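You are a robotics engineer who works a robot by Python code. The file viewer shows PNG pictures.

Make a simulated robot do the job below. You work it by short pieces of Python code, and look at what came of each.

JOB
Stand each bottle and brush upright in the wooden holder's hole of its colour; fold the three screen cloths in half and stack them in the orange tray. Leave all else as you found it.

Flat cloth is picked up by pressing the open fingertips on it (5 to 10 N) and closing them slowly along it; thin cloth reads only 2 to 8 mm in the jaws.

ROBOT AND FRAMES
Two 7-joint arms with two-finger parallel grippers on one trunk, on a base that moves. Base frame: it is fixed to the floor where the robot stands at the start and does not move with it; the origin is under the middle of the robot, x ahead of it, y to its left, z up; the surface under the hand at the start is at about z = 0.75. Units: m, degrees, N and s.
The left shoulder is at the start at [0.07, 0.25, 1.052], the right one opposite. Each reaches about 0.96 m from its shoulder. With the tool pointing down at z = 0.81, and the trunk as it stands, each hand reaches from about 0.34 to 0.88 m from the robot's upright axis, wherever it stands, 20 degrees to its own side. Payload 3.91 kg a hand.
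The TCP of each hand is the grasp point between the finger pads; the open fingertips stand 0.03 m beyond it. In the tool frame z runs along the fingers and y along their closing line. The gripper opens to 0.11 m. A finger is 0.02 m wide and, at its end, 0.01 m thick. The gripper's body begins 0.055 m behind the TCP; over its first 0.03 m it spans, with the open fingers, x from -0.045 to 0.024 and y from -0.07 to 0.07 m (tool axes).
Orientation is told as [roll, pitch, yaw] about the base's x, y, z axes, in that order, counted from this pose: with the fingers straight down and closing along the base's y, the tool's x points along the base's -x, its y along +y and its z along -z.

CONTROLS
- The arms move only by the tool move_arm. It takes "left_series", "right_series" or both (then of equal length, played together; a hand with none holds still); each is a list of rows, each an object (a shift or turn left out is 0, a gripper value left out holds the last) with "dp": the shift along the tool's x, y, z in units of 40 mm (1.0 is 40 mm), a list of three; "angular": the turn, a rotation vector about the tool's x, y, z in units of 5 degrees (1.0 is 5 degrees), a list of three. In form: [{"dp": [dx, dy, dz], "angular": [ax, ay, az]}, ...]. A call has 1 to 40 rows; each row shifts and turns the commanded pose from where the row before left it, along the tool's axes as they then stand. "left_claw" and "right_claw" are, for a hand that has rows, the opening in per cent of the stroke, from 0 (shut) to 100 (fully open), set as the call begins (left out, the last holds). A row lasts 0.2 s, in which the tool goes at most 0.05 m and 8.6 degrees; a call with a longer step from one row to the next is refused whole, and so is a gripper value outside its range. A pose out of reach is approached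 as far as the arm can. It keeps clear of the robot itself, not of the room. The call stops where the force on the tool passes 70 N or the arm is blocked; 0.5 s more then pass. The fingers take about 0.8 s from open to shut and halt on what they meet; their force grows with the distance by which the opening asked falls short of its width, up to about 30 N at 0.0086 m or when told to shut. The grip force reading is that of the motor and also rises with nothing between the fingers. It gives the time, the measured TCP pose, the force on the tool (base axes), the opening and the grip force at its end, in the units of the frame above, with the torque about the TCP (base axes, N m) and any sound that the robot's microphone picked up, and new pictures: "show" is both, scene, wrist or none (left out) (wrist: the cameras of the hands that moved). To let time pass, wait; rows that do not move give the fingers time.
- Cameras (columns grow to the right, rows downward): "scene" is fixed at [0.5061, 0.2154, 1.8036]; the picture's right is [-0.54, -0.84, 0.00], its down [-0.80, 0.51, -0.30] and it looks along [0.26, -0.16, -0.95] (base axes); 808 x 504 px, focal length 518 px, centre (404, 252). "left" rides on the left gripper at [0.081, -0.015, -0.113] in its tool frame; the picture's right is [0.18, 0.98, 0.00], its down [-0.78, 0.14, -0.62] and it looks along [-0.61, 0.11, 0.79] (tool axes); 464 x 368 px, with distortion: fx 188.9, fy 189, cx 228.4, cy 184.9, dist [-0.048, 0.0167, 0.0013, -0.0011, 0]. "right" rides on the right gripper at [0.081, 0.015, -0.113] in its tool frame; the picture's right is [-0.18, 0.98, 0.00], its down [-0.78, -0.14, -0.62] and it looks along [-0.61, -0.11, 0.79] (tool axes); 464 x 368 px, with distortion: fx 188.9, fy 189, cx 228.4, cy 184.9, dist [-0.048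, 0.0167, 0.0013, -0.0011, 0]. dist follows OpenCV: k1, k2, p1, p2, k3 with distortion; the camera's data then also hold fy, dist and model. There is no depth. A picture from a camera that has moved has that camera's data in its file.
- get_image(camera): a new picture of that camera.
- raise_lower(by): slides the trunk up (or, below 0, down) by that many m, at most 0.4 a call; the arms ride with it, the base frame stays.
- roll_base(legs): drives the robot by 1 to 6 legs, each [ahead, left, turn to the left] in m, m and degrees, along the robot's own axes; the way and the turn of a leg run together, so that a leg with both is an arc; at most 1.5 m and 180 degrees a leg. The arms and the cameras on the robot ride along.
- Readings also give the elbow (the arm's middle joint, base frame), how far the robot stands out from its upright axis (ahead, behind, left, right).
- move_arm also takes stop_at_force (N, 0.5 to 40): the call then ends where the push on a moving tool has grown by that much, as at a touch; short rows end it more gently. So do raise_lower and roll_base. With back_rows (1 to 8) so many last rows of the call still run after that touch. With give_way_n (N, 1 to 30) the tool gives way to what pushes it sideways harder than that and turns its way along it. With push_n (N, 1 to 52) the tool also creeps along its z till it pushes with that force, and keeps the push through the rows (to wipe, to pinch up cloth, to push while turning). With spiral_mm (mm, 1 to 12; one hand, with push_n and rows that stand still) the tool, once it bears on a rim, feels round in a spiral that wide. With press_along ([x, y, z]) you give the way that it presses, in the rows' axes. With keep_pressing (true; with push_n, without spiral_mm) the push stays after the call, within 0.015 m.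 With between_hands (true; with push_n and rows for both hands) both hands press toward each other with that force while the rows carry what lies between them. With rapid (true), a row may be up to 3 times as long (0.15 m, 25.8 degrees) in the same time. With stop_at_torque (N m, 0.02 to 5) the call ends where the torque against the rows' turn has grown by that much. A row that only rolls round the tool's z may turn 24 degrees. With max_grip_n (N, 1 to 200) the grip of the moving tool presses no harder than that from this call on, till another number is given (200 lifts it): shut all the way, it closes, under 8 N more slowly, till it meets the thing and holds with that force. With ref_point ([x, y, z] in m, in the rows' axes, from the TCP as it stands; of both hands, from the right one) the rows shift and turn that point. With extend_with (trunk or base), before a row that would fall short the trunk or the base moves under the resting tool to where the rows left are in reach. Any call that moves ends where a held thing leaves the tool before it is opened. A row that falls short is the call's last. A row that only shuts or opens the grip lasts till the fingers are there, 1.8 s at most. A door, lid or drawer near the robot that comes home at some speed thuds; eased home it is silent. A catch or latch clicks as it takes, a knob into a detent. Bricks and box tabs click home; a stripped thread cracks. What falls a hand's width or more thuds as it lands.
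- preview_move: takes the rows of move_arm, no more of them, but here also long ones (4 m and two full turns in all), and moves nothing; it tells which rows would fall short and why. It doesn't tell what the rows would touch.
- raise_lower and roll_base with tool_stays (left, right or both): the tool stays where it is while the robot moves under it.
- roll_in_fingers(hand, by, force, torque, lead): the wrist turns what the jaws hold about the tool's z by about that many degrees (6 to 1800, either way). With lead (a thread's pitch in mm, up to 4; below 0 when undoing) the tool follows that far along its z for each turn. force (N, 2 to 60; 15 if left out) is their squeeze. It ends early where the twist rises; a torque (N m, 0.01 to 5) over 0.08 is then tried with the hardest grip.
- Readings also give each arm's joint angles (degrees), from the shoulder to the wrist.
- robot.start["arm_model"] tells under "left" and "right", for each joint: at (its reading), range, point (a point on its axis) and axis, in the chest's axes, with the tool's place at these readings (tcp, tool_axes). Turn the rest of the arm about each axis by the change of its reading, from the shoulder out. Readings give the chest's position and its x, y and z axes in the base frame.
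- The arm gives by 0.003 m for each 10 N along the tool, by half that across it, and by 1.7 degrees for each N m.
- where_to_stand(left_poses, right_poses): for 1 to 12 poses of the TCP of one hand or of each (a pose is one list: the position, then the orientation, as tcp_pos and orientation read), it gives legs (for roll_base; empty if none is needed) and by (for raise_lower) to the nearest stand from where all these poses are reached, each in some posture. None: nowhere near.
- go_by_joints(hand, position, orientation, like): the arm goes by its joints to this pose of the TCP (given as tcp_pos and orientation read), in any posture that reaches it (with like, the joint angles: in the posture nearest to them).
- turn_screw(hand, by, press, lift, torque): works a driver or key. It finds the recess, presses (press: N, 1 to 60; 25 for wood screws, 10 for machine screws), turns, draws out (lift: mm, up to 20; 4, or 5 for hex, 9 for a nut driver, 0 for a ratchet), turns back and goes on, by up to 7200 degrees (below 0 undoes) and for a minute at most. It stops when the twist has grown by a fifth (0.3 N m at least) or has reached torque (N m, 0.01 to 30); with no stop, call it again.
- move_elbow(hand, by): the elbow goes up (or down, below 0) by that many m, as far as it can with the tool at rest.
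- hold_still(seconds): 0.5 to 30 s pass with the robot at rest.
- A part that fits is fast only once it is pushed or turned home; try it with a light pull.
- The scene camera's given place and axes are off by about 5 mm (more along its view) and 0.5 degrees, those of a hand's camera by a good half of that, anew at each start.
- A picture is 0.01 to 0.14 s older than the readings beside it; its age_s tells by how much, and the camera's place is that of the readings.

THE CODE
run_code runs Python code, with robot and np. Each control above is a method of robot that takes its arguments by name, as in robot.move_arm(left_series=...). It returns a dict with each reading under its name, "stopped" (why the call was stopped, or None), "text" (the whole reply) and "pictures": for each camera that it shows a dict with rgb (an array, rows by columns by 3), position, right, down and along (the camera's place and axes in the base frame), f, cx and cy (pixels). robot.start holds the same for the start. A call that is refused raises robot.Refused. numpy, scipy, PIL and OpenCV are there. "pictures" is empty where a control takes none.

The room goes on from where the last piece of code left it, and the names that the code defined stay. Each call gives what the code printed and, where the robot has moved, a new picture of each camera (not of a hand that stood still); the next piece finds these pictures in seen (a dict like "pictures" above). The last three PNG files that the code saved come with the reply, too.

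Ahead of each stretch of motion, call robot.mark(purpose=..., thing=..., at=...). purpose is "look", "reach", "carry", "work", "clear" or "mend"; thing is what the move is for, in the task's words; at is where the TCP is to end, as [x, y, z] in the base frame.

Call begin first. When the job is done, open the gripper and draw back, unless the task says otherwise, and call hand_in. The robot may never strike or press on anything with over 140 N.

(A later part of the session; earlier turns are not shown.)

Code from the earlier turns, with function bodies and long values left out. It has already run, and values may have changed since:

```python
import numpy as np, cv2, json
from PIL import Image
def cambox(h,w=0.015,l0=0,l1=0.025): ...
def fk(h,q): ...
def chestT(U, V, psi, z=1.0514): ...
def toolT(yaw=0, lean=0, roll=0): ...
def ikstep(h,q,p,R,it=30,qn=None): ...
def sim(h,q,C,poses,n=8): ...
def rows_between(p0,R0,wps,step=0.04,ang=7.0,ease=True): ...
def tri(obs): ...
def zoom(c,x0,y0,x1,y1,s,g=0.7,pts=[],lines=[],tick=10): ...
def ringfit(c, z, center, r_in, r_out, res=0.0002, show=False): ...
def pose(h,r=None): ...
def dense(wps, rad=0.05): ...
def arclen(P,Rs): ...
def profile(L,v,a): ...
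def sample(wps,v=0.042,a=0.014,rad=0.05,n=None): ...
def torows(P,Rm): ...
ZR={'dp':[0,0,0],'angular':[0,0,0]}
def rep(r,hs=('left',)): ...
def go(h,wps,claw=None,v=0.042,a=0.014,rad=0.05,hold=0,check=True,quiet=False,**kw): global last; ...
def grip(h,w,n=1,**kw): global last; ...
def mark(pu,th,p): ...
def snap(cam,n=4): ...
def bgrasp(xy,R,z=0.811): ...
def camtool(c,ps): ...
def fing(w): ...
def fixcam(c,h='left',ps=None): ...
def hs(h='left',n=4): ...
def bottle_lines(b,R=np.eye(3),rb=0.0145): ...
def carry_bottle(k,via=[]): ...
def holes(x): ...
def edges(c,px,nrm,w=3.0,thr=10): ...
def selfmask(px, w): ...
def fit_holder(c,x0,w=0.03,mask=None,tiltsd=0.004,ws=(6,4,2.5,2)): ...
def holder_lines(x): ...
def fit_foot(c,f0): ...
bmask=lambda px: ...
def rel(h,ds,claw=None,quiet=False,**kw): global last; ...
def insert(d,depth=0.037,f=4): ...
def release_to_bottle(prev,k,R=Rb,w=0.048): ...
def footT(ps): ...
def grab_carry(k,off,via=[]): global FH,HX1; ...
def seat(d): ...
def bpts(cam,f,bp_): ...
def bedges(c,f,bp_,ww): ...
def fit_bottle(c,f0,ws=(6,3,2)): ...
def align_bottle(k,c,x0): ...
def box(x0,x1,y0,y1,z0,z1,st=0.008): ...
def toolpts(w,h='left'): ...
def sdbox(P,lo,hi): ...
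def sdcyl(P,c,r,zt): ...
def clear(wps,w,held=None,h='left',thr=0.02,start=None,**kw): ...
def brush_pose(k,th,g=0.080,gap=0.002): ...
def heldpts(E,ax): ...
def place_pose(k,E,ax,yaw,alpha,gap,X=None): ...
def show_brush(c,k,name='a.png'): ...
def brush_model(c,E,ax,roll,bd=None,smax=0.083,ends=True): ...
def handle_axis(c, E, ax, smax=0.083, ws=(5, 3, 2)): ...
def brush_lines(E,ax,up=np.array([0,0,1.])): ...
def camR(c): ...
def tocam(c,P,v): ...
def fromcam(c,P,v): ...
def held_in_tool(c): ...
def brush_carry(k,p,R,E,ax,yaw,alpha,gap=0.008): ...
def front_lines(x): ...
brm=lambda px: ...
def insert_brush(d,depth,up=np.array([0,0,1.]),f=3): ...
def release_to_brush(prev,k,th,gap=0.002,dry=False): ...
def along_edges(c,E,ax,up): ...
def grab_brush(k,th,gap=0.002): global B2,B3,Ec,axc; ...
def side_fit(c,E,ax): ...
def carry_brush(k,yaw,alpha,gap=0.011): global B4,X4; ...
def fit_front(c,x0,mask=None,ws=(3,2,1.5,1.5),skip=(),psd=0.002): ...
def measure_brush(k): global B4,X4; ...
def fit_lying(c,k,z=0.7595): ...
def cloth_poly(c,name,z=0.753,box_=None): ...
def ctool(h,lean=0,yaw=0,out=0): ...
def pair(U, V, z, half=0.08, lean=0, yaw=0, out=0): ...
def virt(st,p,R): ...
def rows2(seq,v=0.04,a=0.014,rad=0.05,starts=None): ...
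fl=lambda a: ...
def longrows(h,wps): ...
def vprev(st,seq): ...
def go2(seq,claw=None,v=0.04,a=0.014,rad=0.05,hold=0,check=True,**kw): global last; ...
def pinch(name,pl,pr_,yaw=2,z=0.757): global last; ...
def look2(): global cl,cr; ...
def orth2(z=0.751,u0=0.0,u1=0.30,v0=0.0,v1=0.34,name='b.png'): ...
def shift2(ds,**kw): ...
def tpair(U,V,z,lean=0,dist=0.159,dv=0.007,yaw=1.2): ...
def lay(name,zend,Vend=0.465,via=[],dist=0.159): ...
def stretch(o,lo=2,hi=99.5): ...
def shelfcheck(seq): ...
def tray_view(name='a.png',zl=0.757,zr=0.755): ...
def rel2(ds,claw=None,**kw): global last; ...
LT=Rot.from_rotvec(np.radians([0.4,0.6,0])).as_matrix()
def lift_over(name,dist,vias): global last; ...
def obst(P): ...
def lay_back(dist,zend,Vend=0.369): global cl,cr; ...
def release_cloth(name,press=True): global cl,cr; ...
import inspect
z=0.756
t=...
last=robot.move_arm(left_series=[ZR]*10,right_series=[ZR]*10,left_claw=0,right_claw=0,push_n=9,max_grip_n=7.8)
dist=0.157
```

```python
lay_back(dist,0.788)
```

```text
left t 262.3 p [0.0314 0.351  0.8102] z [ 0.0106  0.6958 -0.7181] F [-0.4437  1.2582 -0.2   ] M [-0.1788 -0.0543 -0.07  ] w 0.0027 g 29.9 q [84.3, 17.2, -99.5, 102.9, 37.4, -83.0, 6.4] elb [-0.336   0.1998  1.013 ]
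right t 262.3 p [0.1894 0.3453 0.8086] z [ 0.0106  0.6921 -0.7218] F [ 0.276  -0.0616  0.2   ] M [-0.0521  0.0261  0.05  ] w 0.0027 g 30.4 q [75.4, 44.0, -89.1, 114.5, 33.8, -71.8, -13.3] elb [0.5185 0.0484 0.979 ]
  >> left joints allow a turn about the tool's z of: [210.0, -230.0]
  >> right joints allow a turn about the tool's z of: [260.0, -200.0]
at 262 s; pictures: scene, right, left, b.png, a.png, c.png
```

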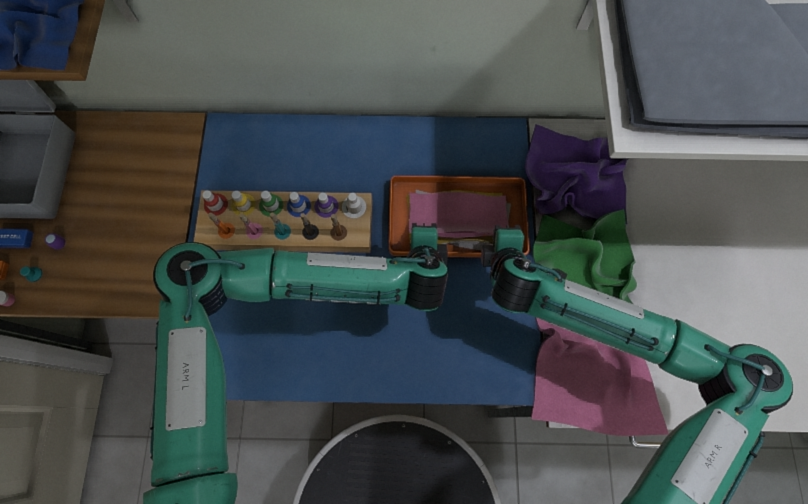

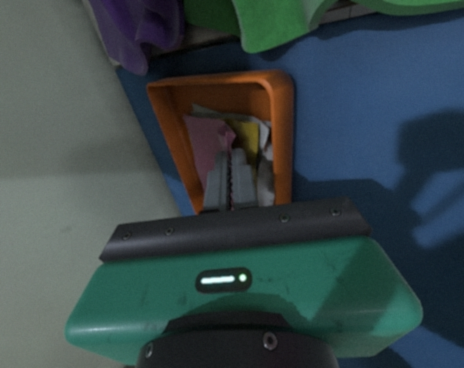

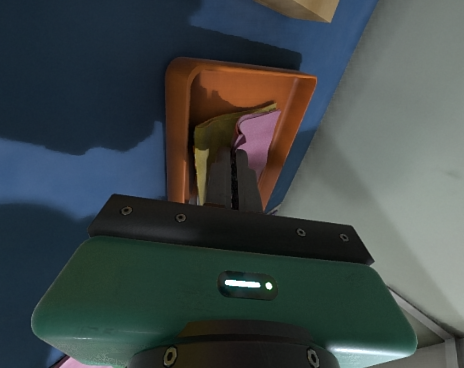

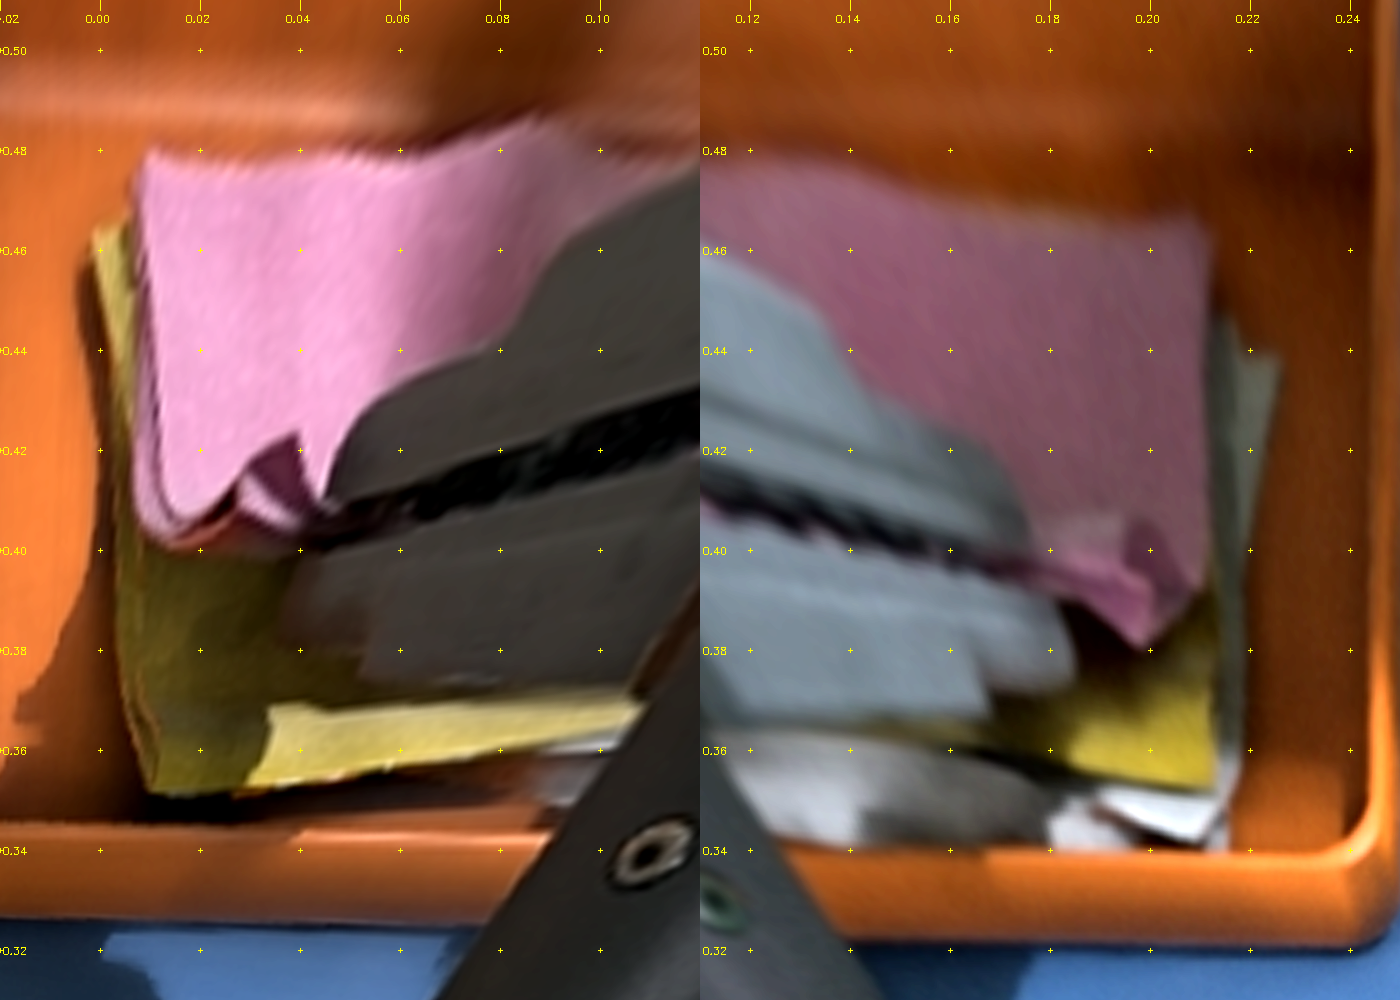

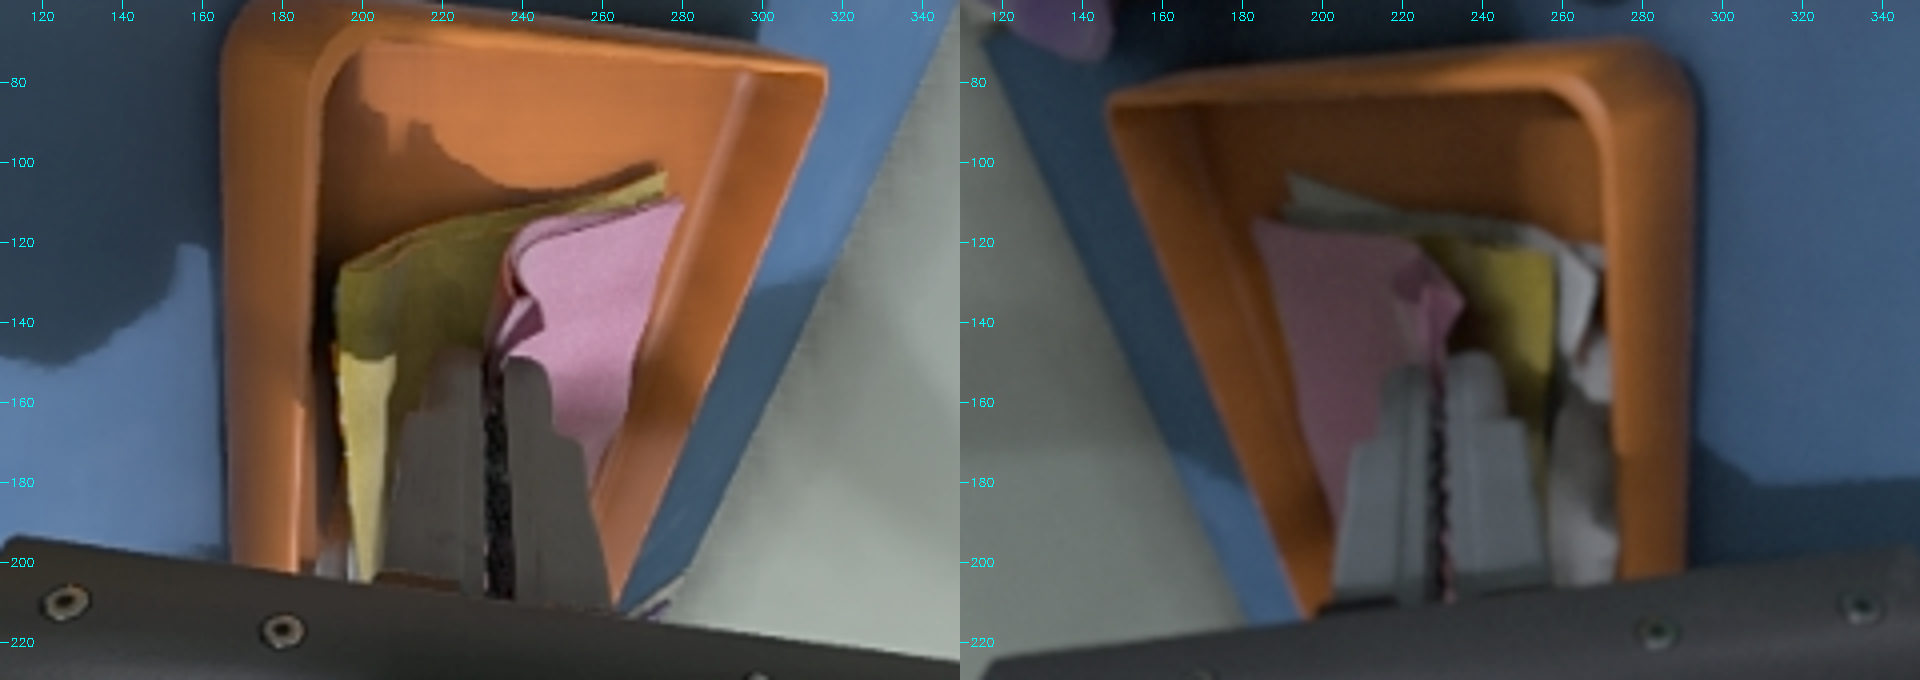

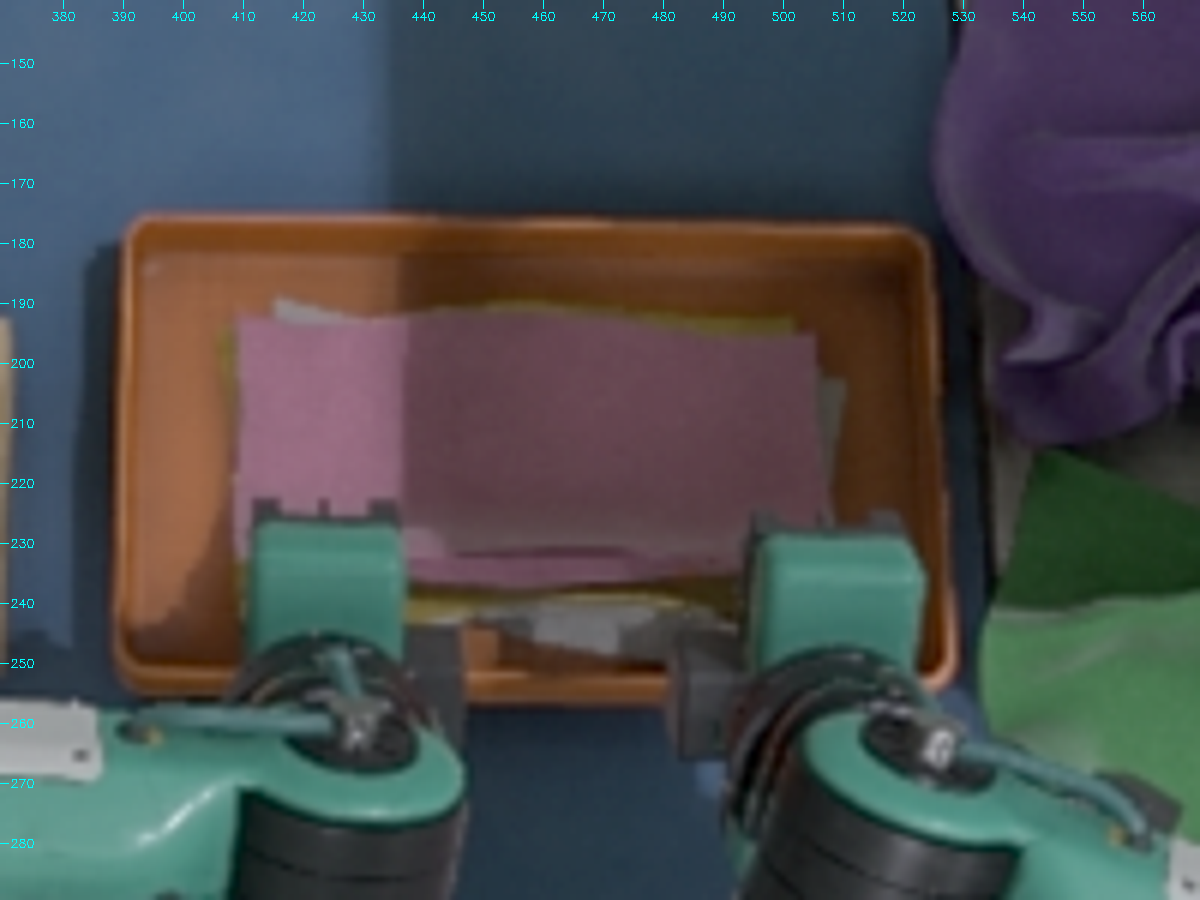

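```python
rel2([[0,-0.003,-0.003],[0,-0.0025,-0.003],[0,-0.0015,-0.003]],stop_at_force=4)
release_cloth('pink',press=False)
```

```text
left t 263.4 p [0.0318 0.3438 0.801 ] z [ 0.0107  0.6971 -0.7169] F [-0.7733  1.4043 -0.2   ] M [-0.1903 -0.0734 -0.09  ] w 0.0027 g 29.6 q [83.4, 17.0, -100.0, 103.6, 36.2, -83.4, 7.4] elb [-0.3356  0.199   1.0068]
right t 263.4 p [0.1894 0.338  0.8001] z [ 0.0106  0.6933 -0.7206] F [ 0.0764 -0.3069  0.2   ] M [-0.036   0.0008  0.03  ] w 0.0027 g 30.5 q [74.3, 44.4, -89.5, 115.4, 32.4, -71.9, -12.3] elb [0.5204 0.0449 0.9739]
  >> left joints allow a turn about the tool's z of: [210.0, -230.0]
  >> right joints allow a turn about the tool's z of: [260.0, -200.0]
left t 265.6 p [0.0316 0.3017 0.8598] z [ 0.0106  0.6958 -0.7181] F [-0.5657  2.01   -0.2   ] M [-0.1956 -0.065  -0.07  ] w 0.0148 g 0.2 q [88.0, 17.5, -96.7, 111.9, 41.7, -91.0, 9.5] elb [-0.338   0.2009  1.0391]
right t 265.6 p [0.1891 0.2942 0.8587] z [ 0.0095  0.6984 -0.7157] F [ 0.0456 -0.4449  0.1   ] M [ 0.036  -0.0008  0.02  ] w 0.0148 g 0.0 q [79.0, 47.6, -87.3, 125.2, 37.4, -79.0, -11.0] elb [0.536  0.0347 1.0011]
  >> left joints allow a turn about the tool's z of: [220.0, -230.0]
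  >> right joints allow a turn about the tool's z of: [260.0, -200.0]
at 266 s; pictures: scene, right, left, a.png, c.png
```

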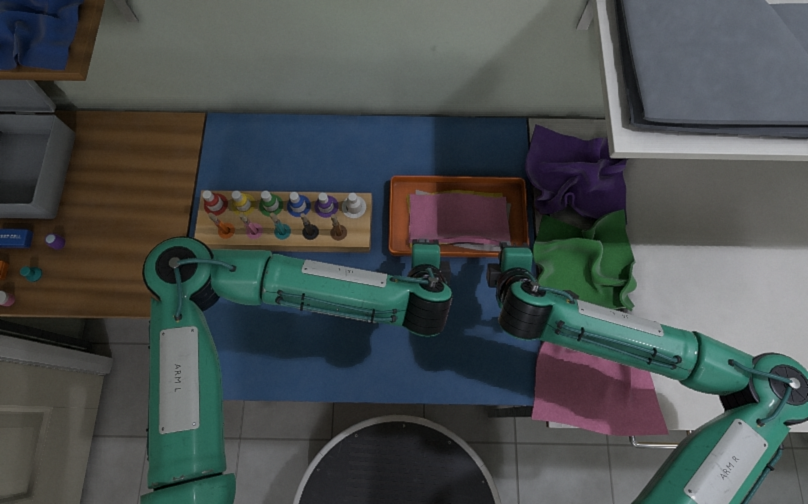

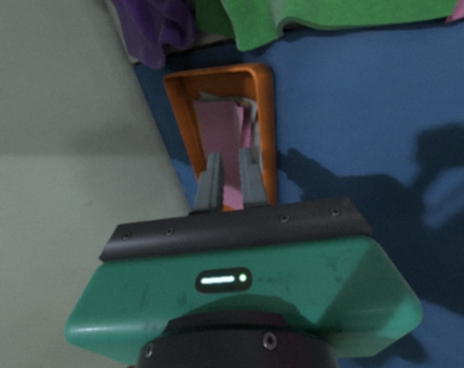

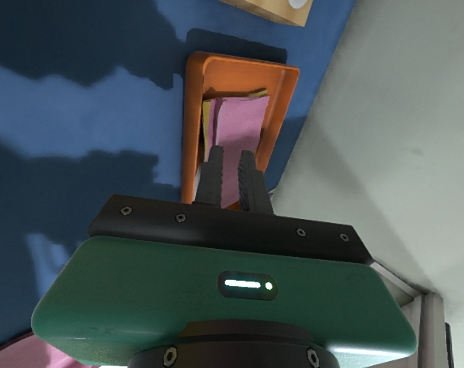

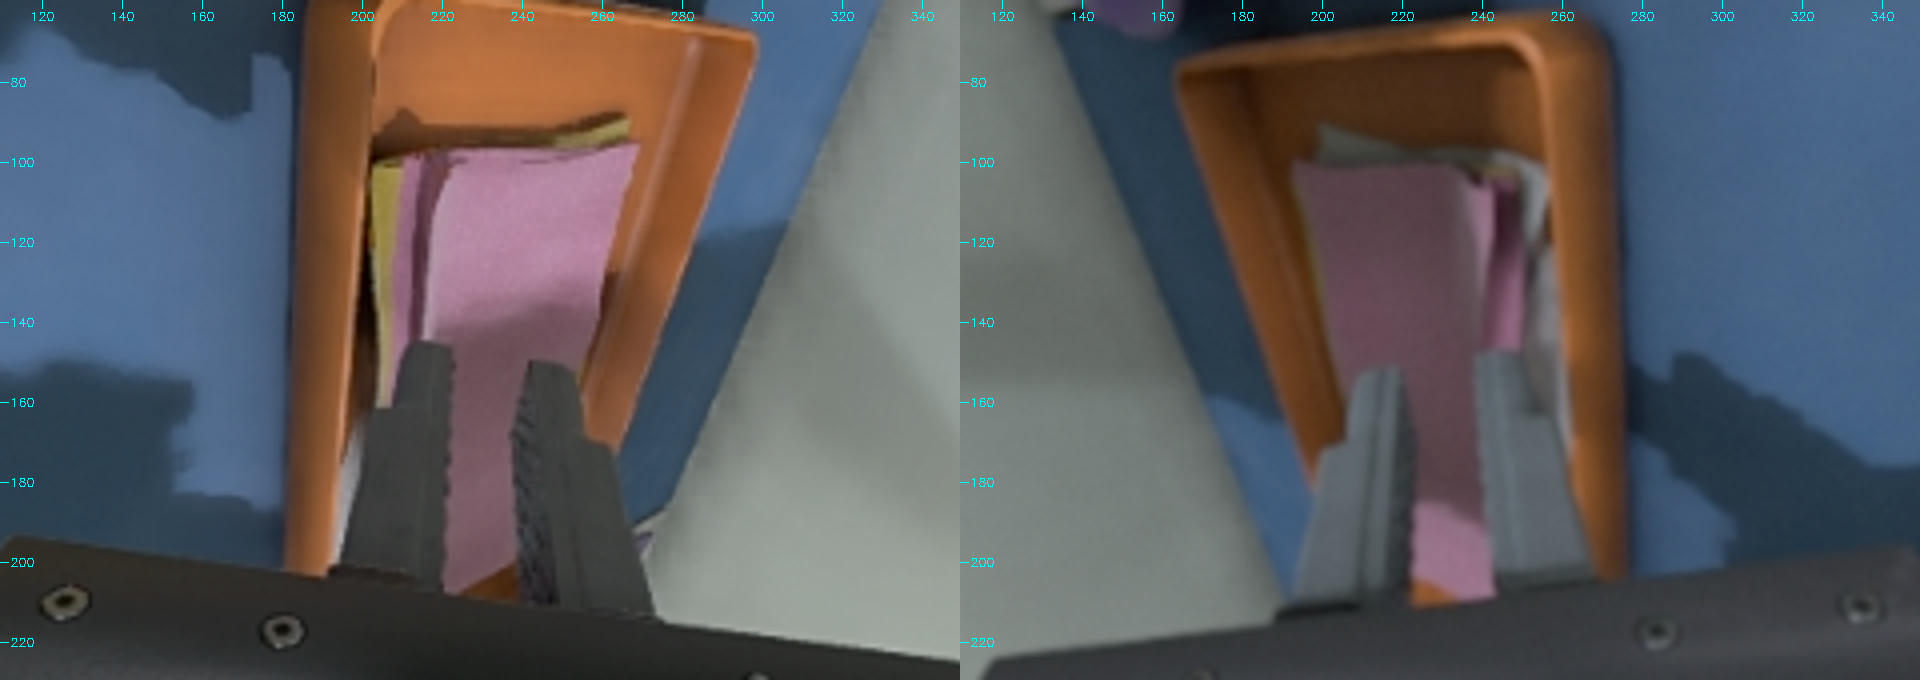

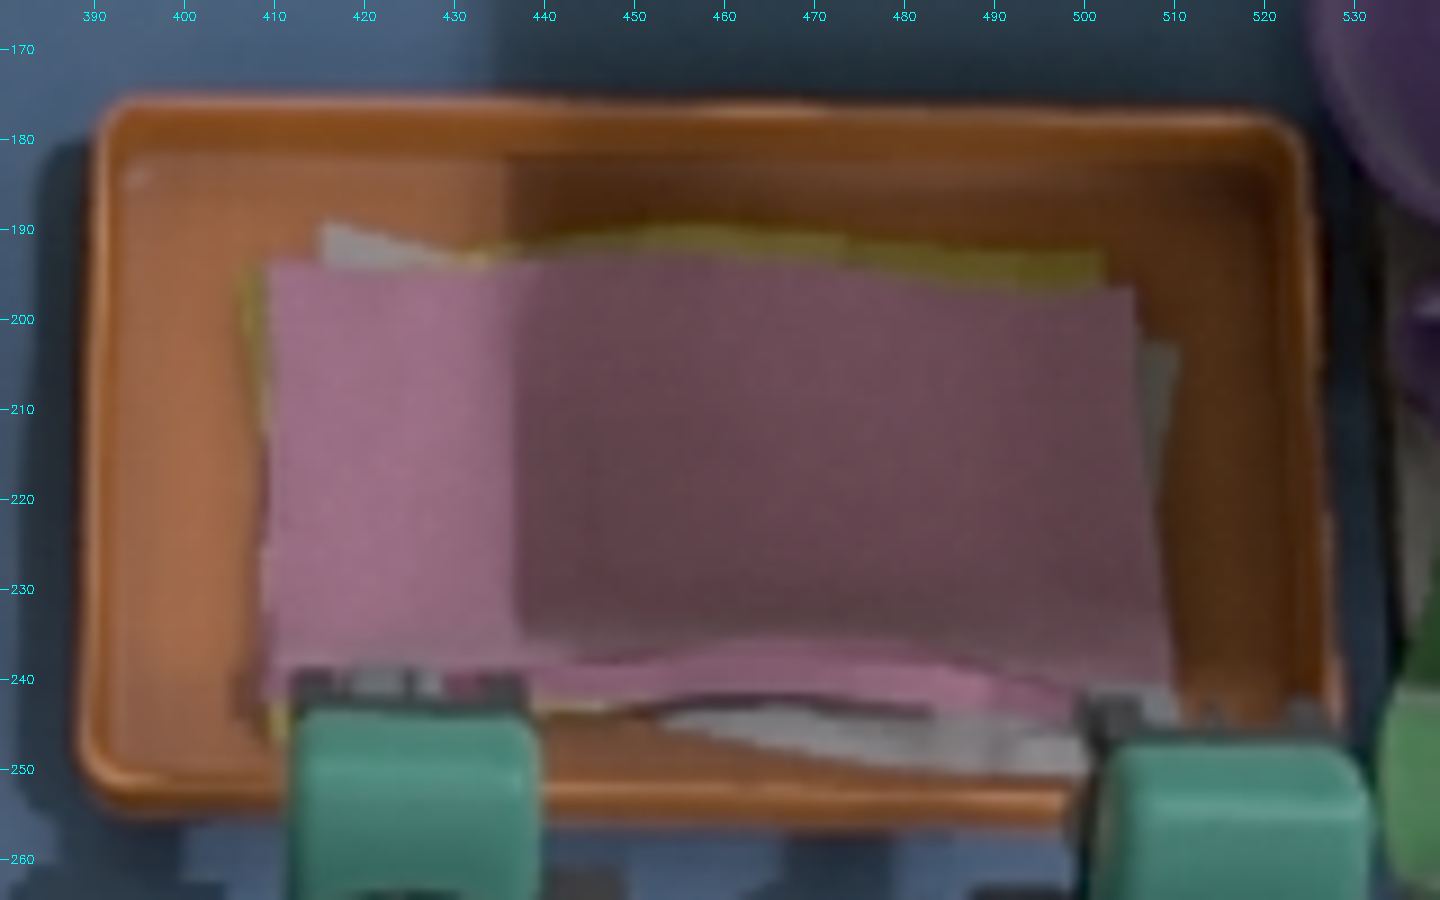

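```python
cl=hs('left',10);cr=hs('right',10)
Image.fromarray(np.hstack([zoom(cl,190,80,280,170,10,0.8,tick=10),zoom(cr,185,80,275,170,10,0.6,tick=10)])).save('a.png')
sc=snap('scene',12)
zoom(sc,395,215,525,260,12,0.7).save('c.png')
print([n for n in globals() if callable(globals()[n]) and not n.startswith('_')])
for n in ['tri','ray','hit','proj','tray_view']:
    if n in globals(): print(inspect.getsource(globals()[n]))
```

```text
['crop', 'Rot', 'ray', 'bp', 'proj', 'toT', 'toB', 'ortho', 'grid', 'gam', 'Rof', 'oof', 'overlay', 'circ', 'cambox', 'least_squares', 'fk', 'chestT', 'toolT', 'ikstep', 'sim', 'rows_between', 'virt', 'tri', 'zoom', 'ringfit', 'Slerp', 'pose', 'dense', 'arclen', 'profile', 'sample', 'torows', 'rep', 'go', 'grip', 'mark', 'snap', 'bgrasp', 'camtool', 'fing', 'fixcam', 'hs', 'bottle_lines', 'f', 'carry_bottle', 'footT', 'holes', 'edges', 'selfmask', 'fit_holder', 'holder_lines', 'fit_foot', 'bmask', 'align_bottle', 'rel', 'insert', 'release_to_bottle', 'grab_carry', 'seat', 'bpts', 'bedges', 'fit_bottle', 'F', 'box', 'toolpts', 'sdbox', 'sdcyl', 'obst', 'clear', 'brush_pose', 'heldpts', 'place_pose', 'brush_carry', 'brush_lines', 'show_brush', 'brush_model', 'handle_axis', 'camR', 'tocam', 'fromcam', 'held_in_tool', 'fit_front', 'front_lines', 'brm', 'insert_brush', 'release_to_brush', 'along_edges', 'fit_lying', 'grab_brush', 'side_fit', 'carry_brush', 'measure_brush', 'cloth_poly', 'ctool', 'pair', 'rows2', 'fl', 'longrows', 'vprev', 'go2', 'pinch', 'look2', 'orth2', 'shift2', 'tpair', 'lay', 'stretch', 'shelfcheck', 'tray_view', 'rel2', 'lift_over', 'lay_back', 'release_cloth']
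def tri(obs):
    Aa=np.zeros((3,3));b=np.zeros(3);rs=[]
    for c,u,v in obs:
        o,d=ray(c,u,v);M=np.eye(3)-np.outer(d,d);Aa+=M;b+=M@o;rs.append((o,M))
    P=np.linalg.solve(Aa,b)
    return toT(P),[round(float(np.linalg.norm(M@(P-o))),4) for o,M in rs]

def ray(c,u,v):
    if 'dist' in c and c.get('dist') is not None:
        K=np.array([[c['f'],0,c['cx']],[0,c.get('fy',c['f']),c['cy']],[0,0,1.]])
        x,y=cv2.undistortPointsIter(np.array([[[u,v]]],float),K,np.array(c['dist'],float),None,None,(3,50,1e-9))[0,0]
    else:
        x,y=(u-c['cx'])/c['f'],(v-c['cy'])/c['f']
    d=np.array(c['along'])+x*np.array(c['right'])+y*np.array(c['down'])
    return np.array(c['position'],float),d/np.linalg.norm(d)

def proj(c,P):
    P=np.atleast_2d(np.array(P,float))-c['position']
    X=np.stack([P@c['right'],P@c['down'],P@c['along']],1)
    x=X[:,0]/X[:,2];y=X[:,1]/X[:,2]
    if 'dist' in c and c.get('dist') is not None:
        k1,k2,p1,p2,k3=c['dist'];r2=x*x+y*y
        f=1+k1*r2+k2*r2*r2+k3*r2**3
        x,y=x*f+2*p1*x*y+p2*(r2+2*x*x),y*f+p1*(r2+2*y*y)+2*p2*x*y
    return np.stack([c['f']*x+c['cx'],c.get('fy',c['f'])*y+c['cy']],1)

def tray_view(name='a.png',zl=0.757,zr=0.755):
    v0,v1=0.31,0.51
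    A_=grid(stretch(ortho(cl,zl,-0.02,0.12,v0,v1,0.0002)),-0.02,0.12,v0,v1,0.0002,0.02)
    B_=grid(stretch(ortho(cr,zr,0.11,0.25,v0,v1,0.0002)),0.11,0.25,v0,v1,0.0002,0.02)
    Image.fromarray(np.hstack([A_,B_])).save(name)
at 266 s; pictures: a.png, c.png
```

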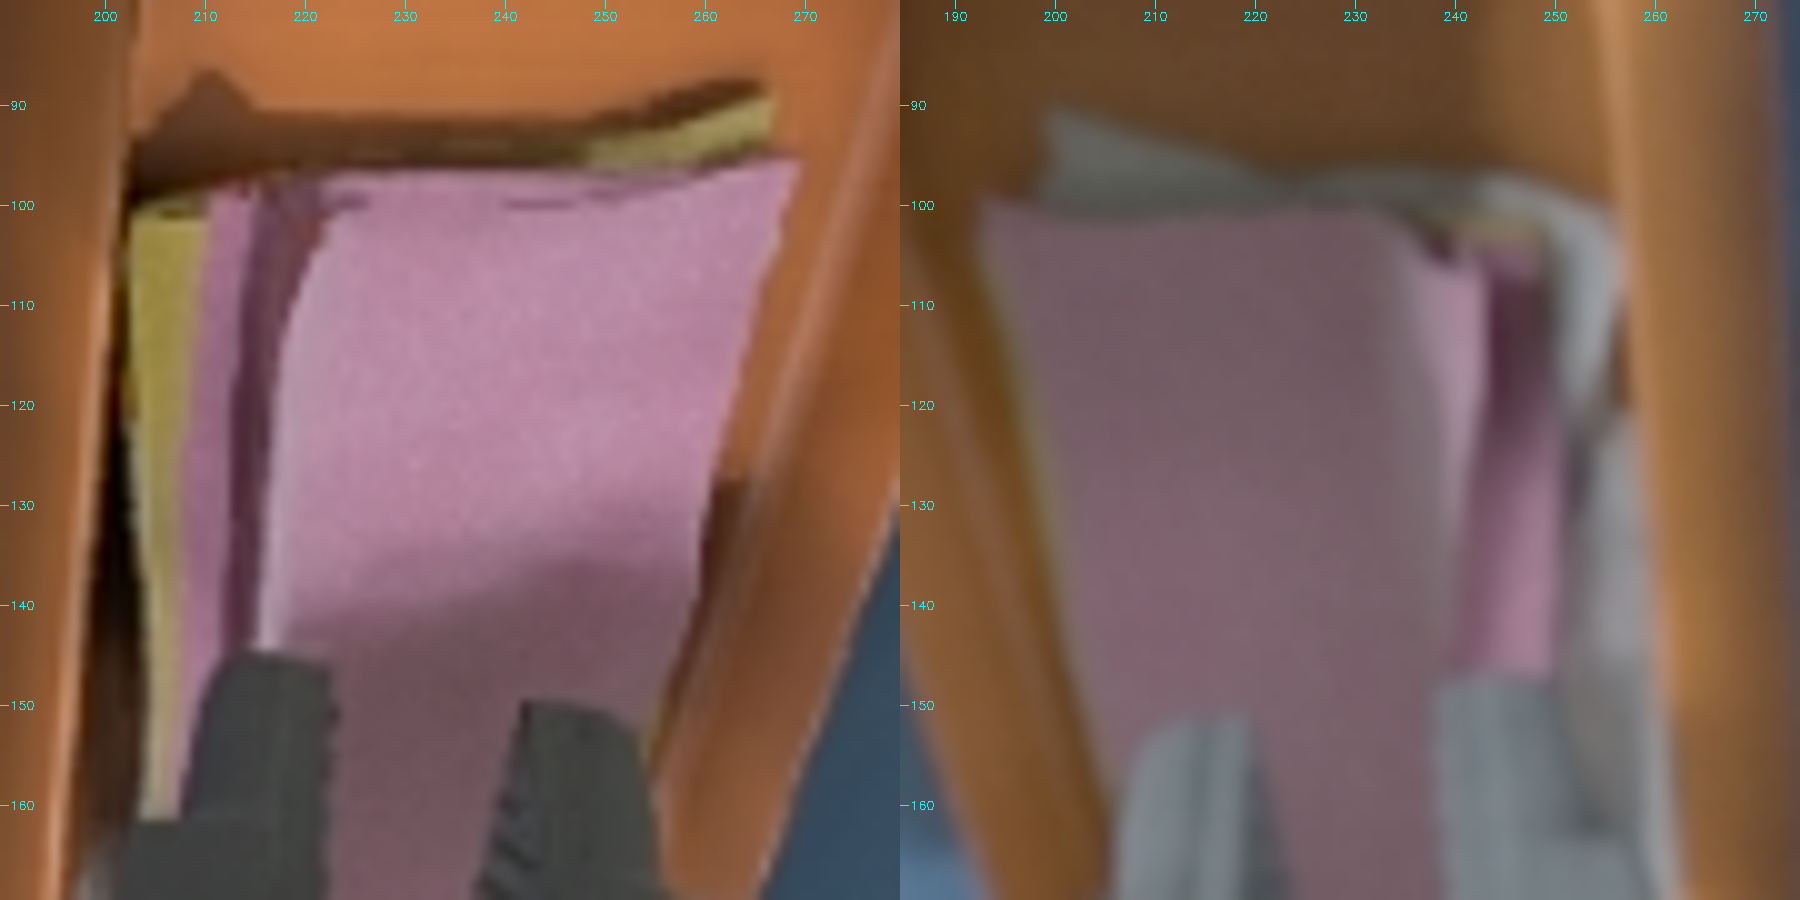

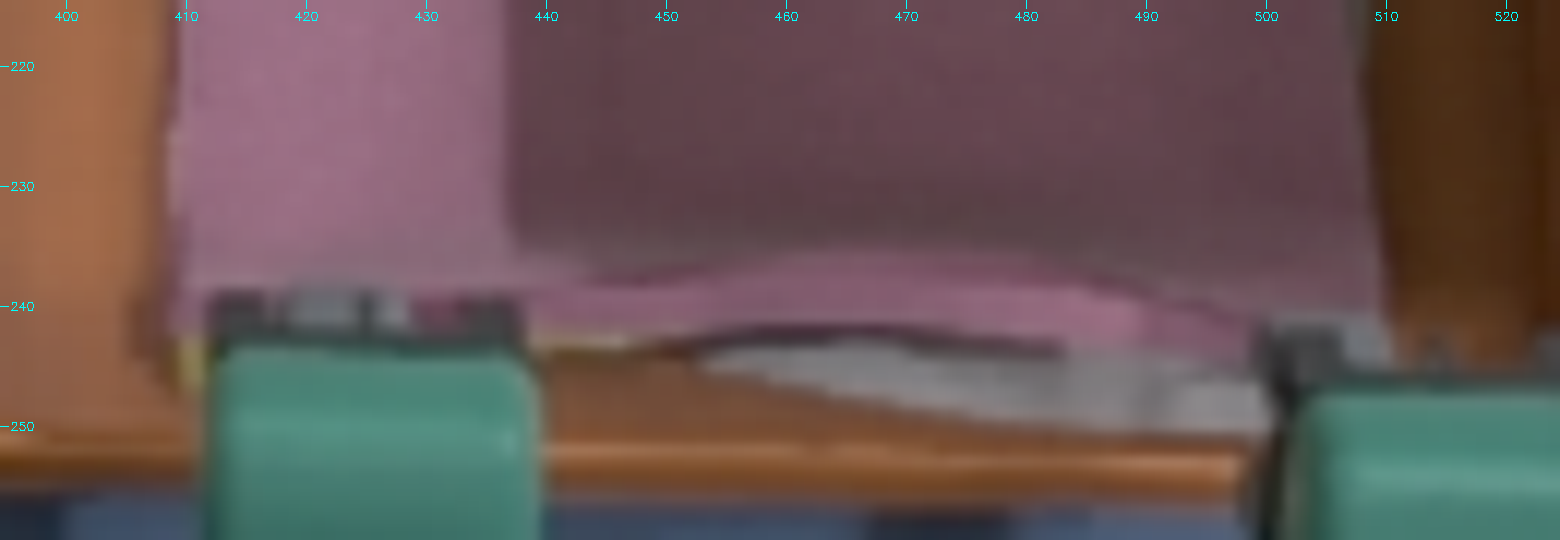

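```python
t=tpair(0.085,0.225,0.935,35,0.25)
mark('clear','pink screen cloth',t['left'][0])
go2([t],claw=0.11,v=0.03,a=0.008)
sc=snap('scene',12)
zoom(sc,380,165,540,265,9,0.7).save('a.png')
zoom(sc,185,175,385,265,8,0.7).save('b.png')
s0=robot.start['pictures']['scene']['rgb']
Image.fromarray(np.vstack([s0,sc['rgb'].astype(np.uint8)])).resize((1212,1512)).save('c.png')
```

```text
left t 268.3 p [-0.0398  0.2112  0.9593] z [ 0.0162  0.5691 -0.8221] F [-0.4209  1.0358  0.2   ] M [-0.1534 -0.0382 -0.05  ] w 0.1098 g 0.0 q [96.2, 27.4, -84.1, 128.7, 65.4, -100.7, 9.9] elb [-0.405   0.1798  1.0921]
right t 268.3 p [0.2096 0.2049 0.9598] z [ 0.0132  0.572  -0.8202] F [ 0.0764 -0.3069  0.2   ] M [ 0.0138 -0.0031  0.02  ] w 0.1098 g 0.1 q [91.4, 53.6, -78.4, 136.2, 65.2, -91.5, -12.3] elb [0.5626 0.0065 1.0611]
  >> left joints allow a turn about the tool's z of: [190.0, -170.0]
  >> right joints allow a turn about the tool's z of: [200.0, -160.0]
at 268 s; pictures: scene, right, left, a.png, b.png, c.png
```

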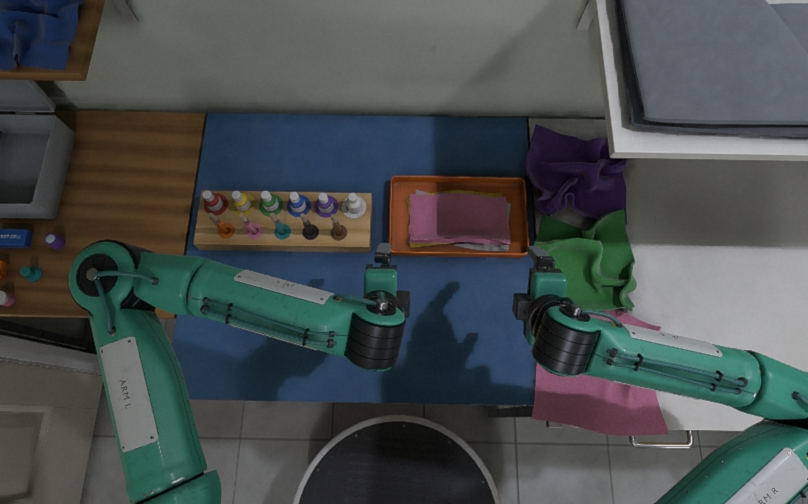

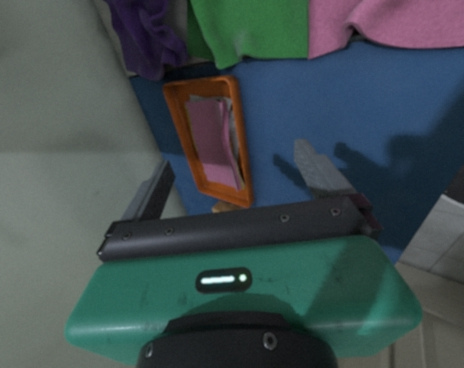

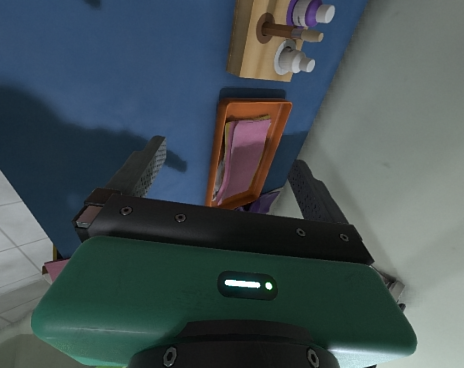

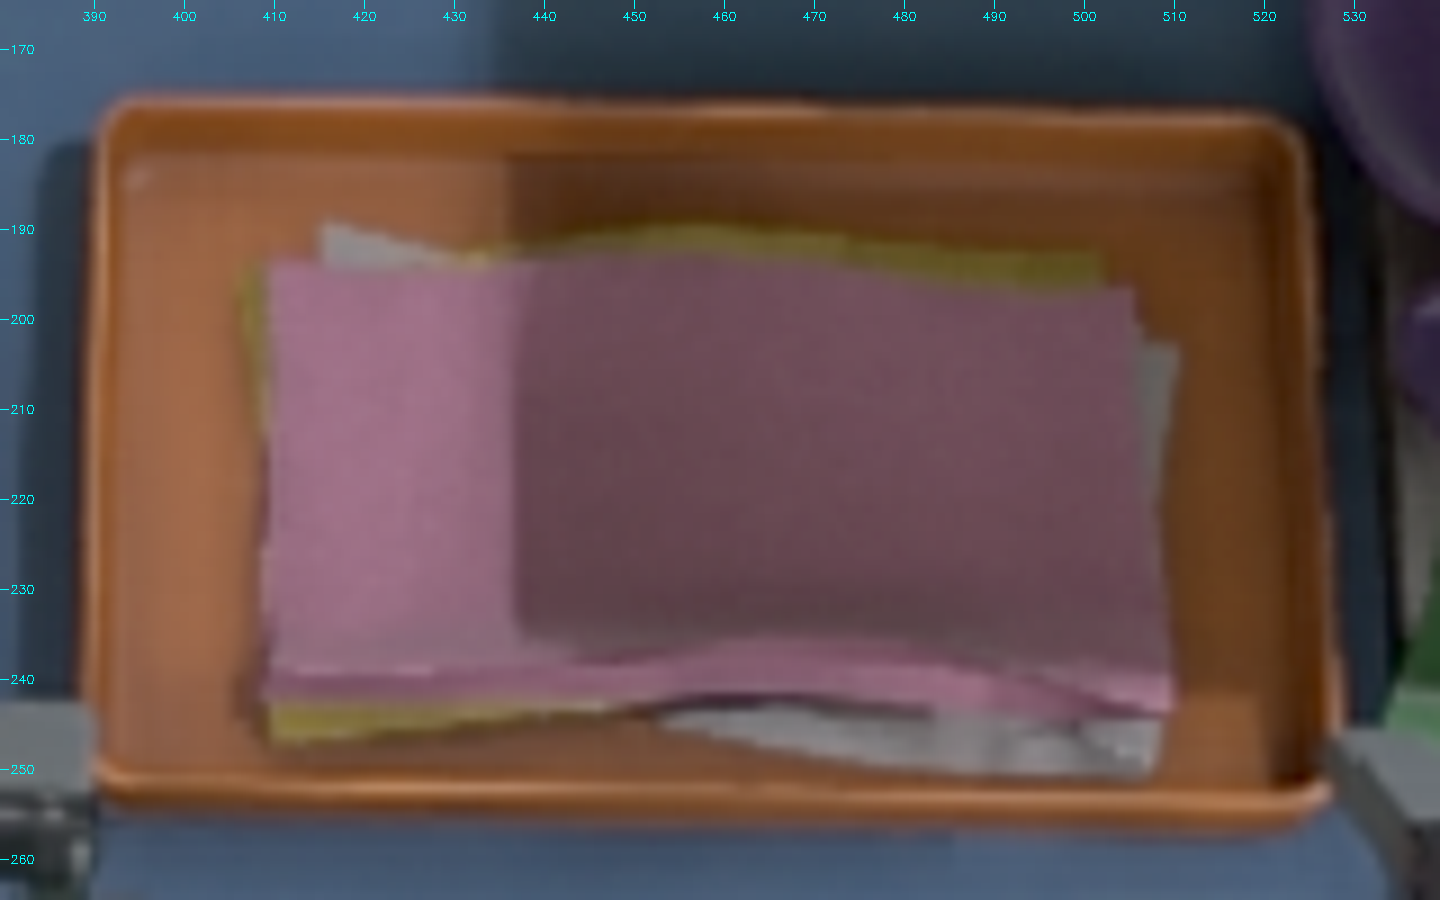

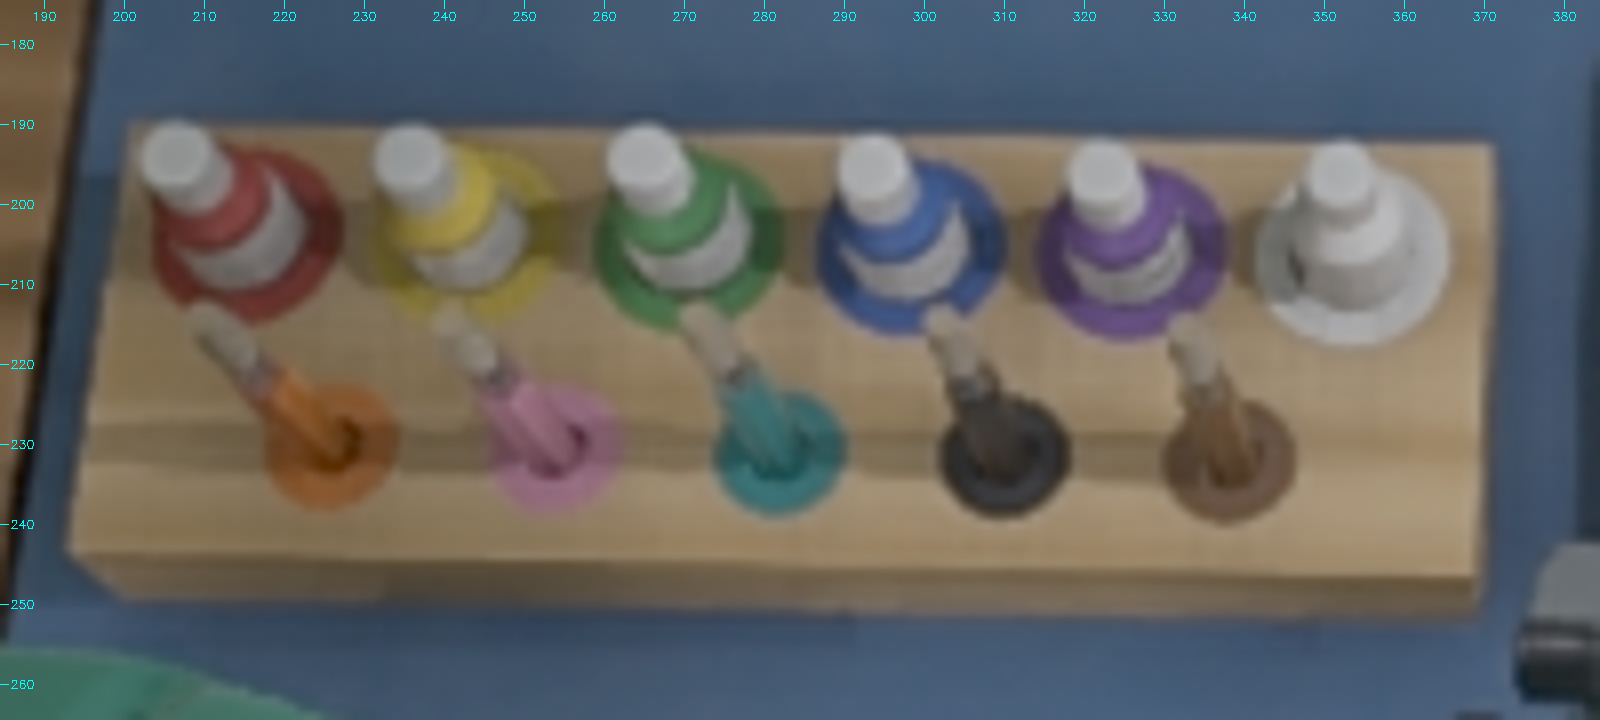

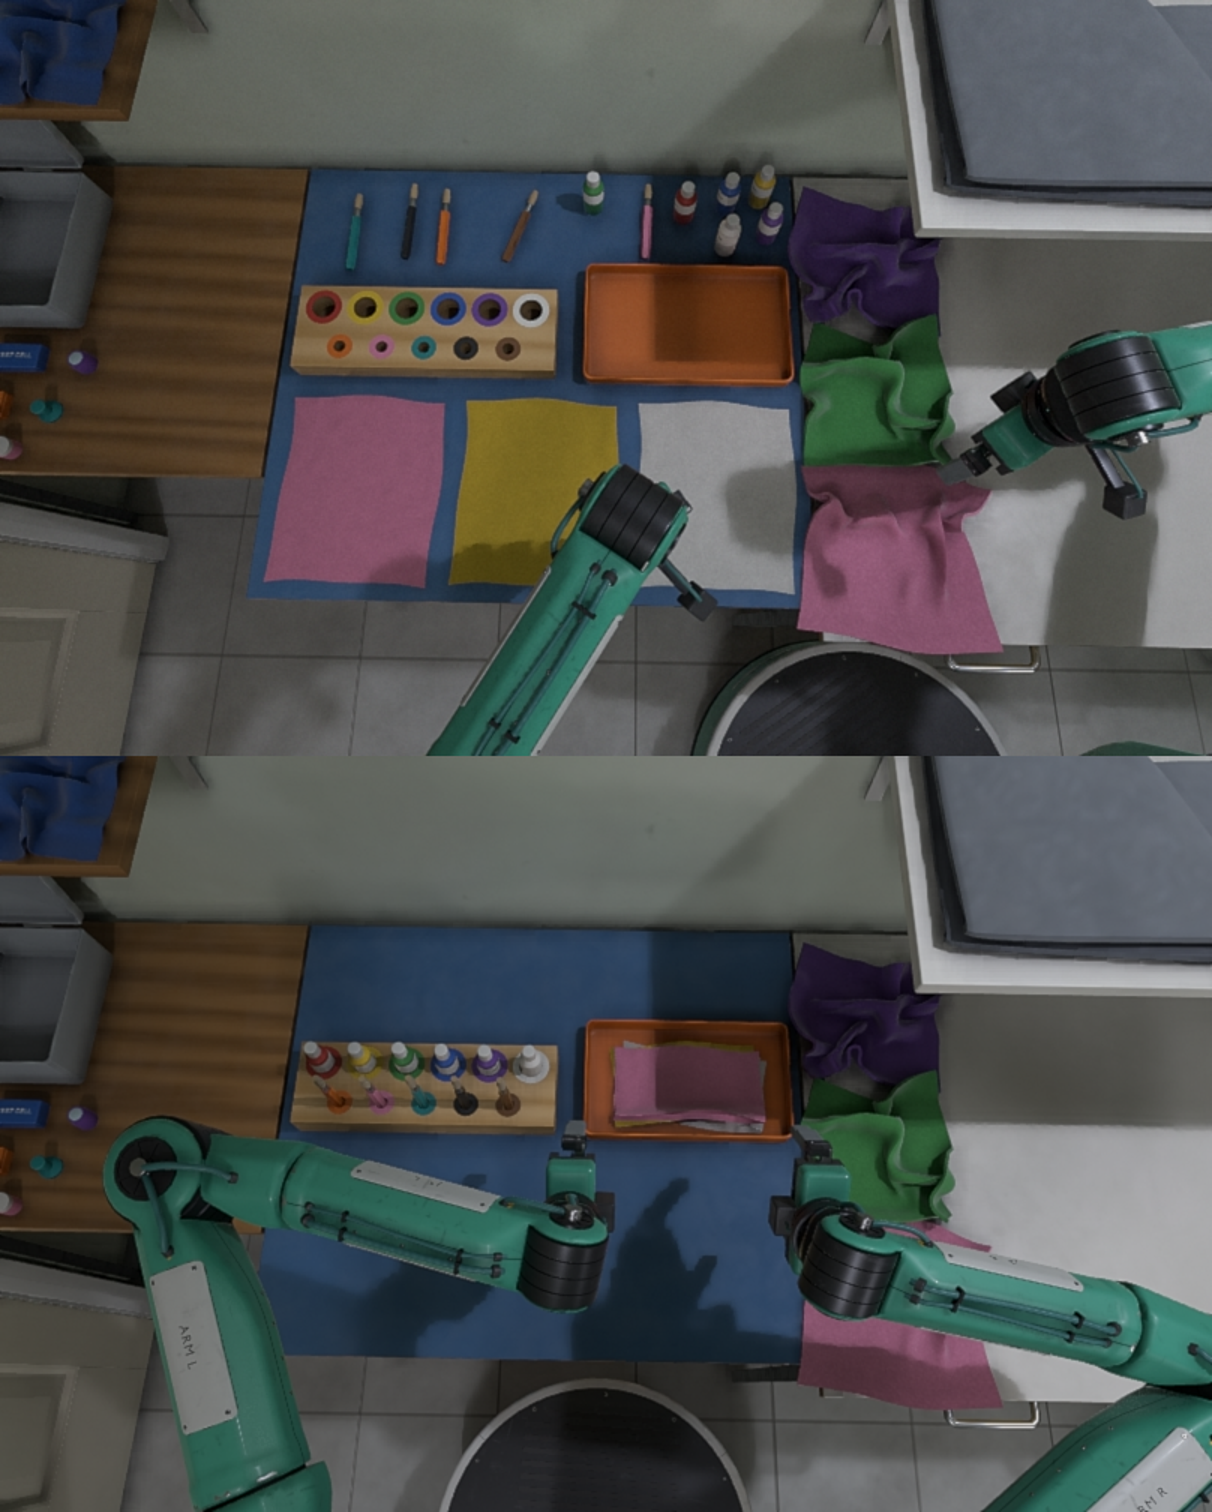

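Request:
hand_in()

```text
Handed in.
```

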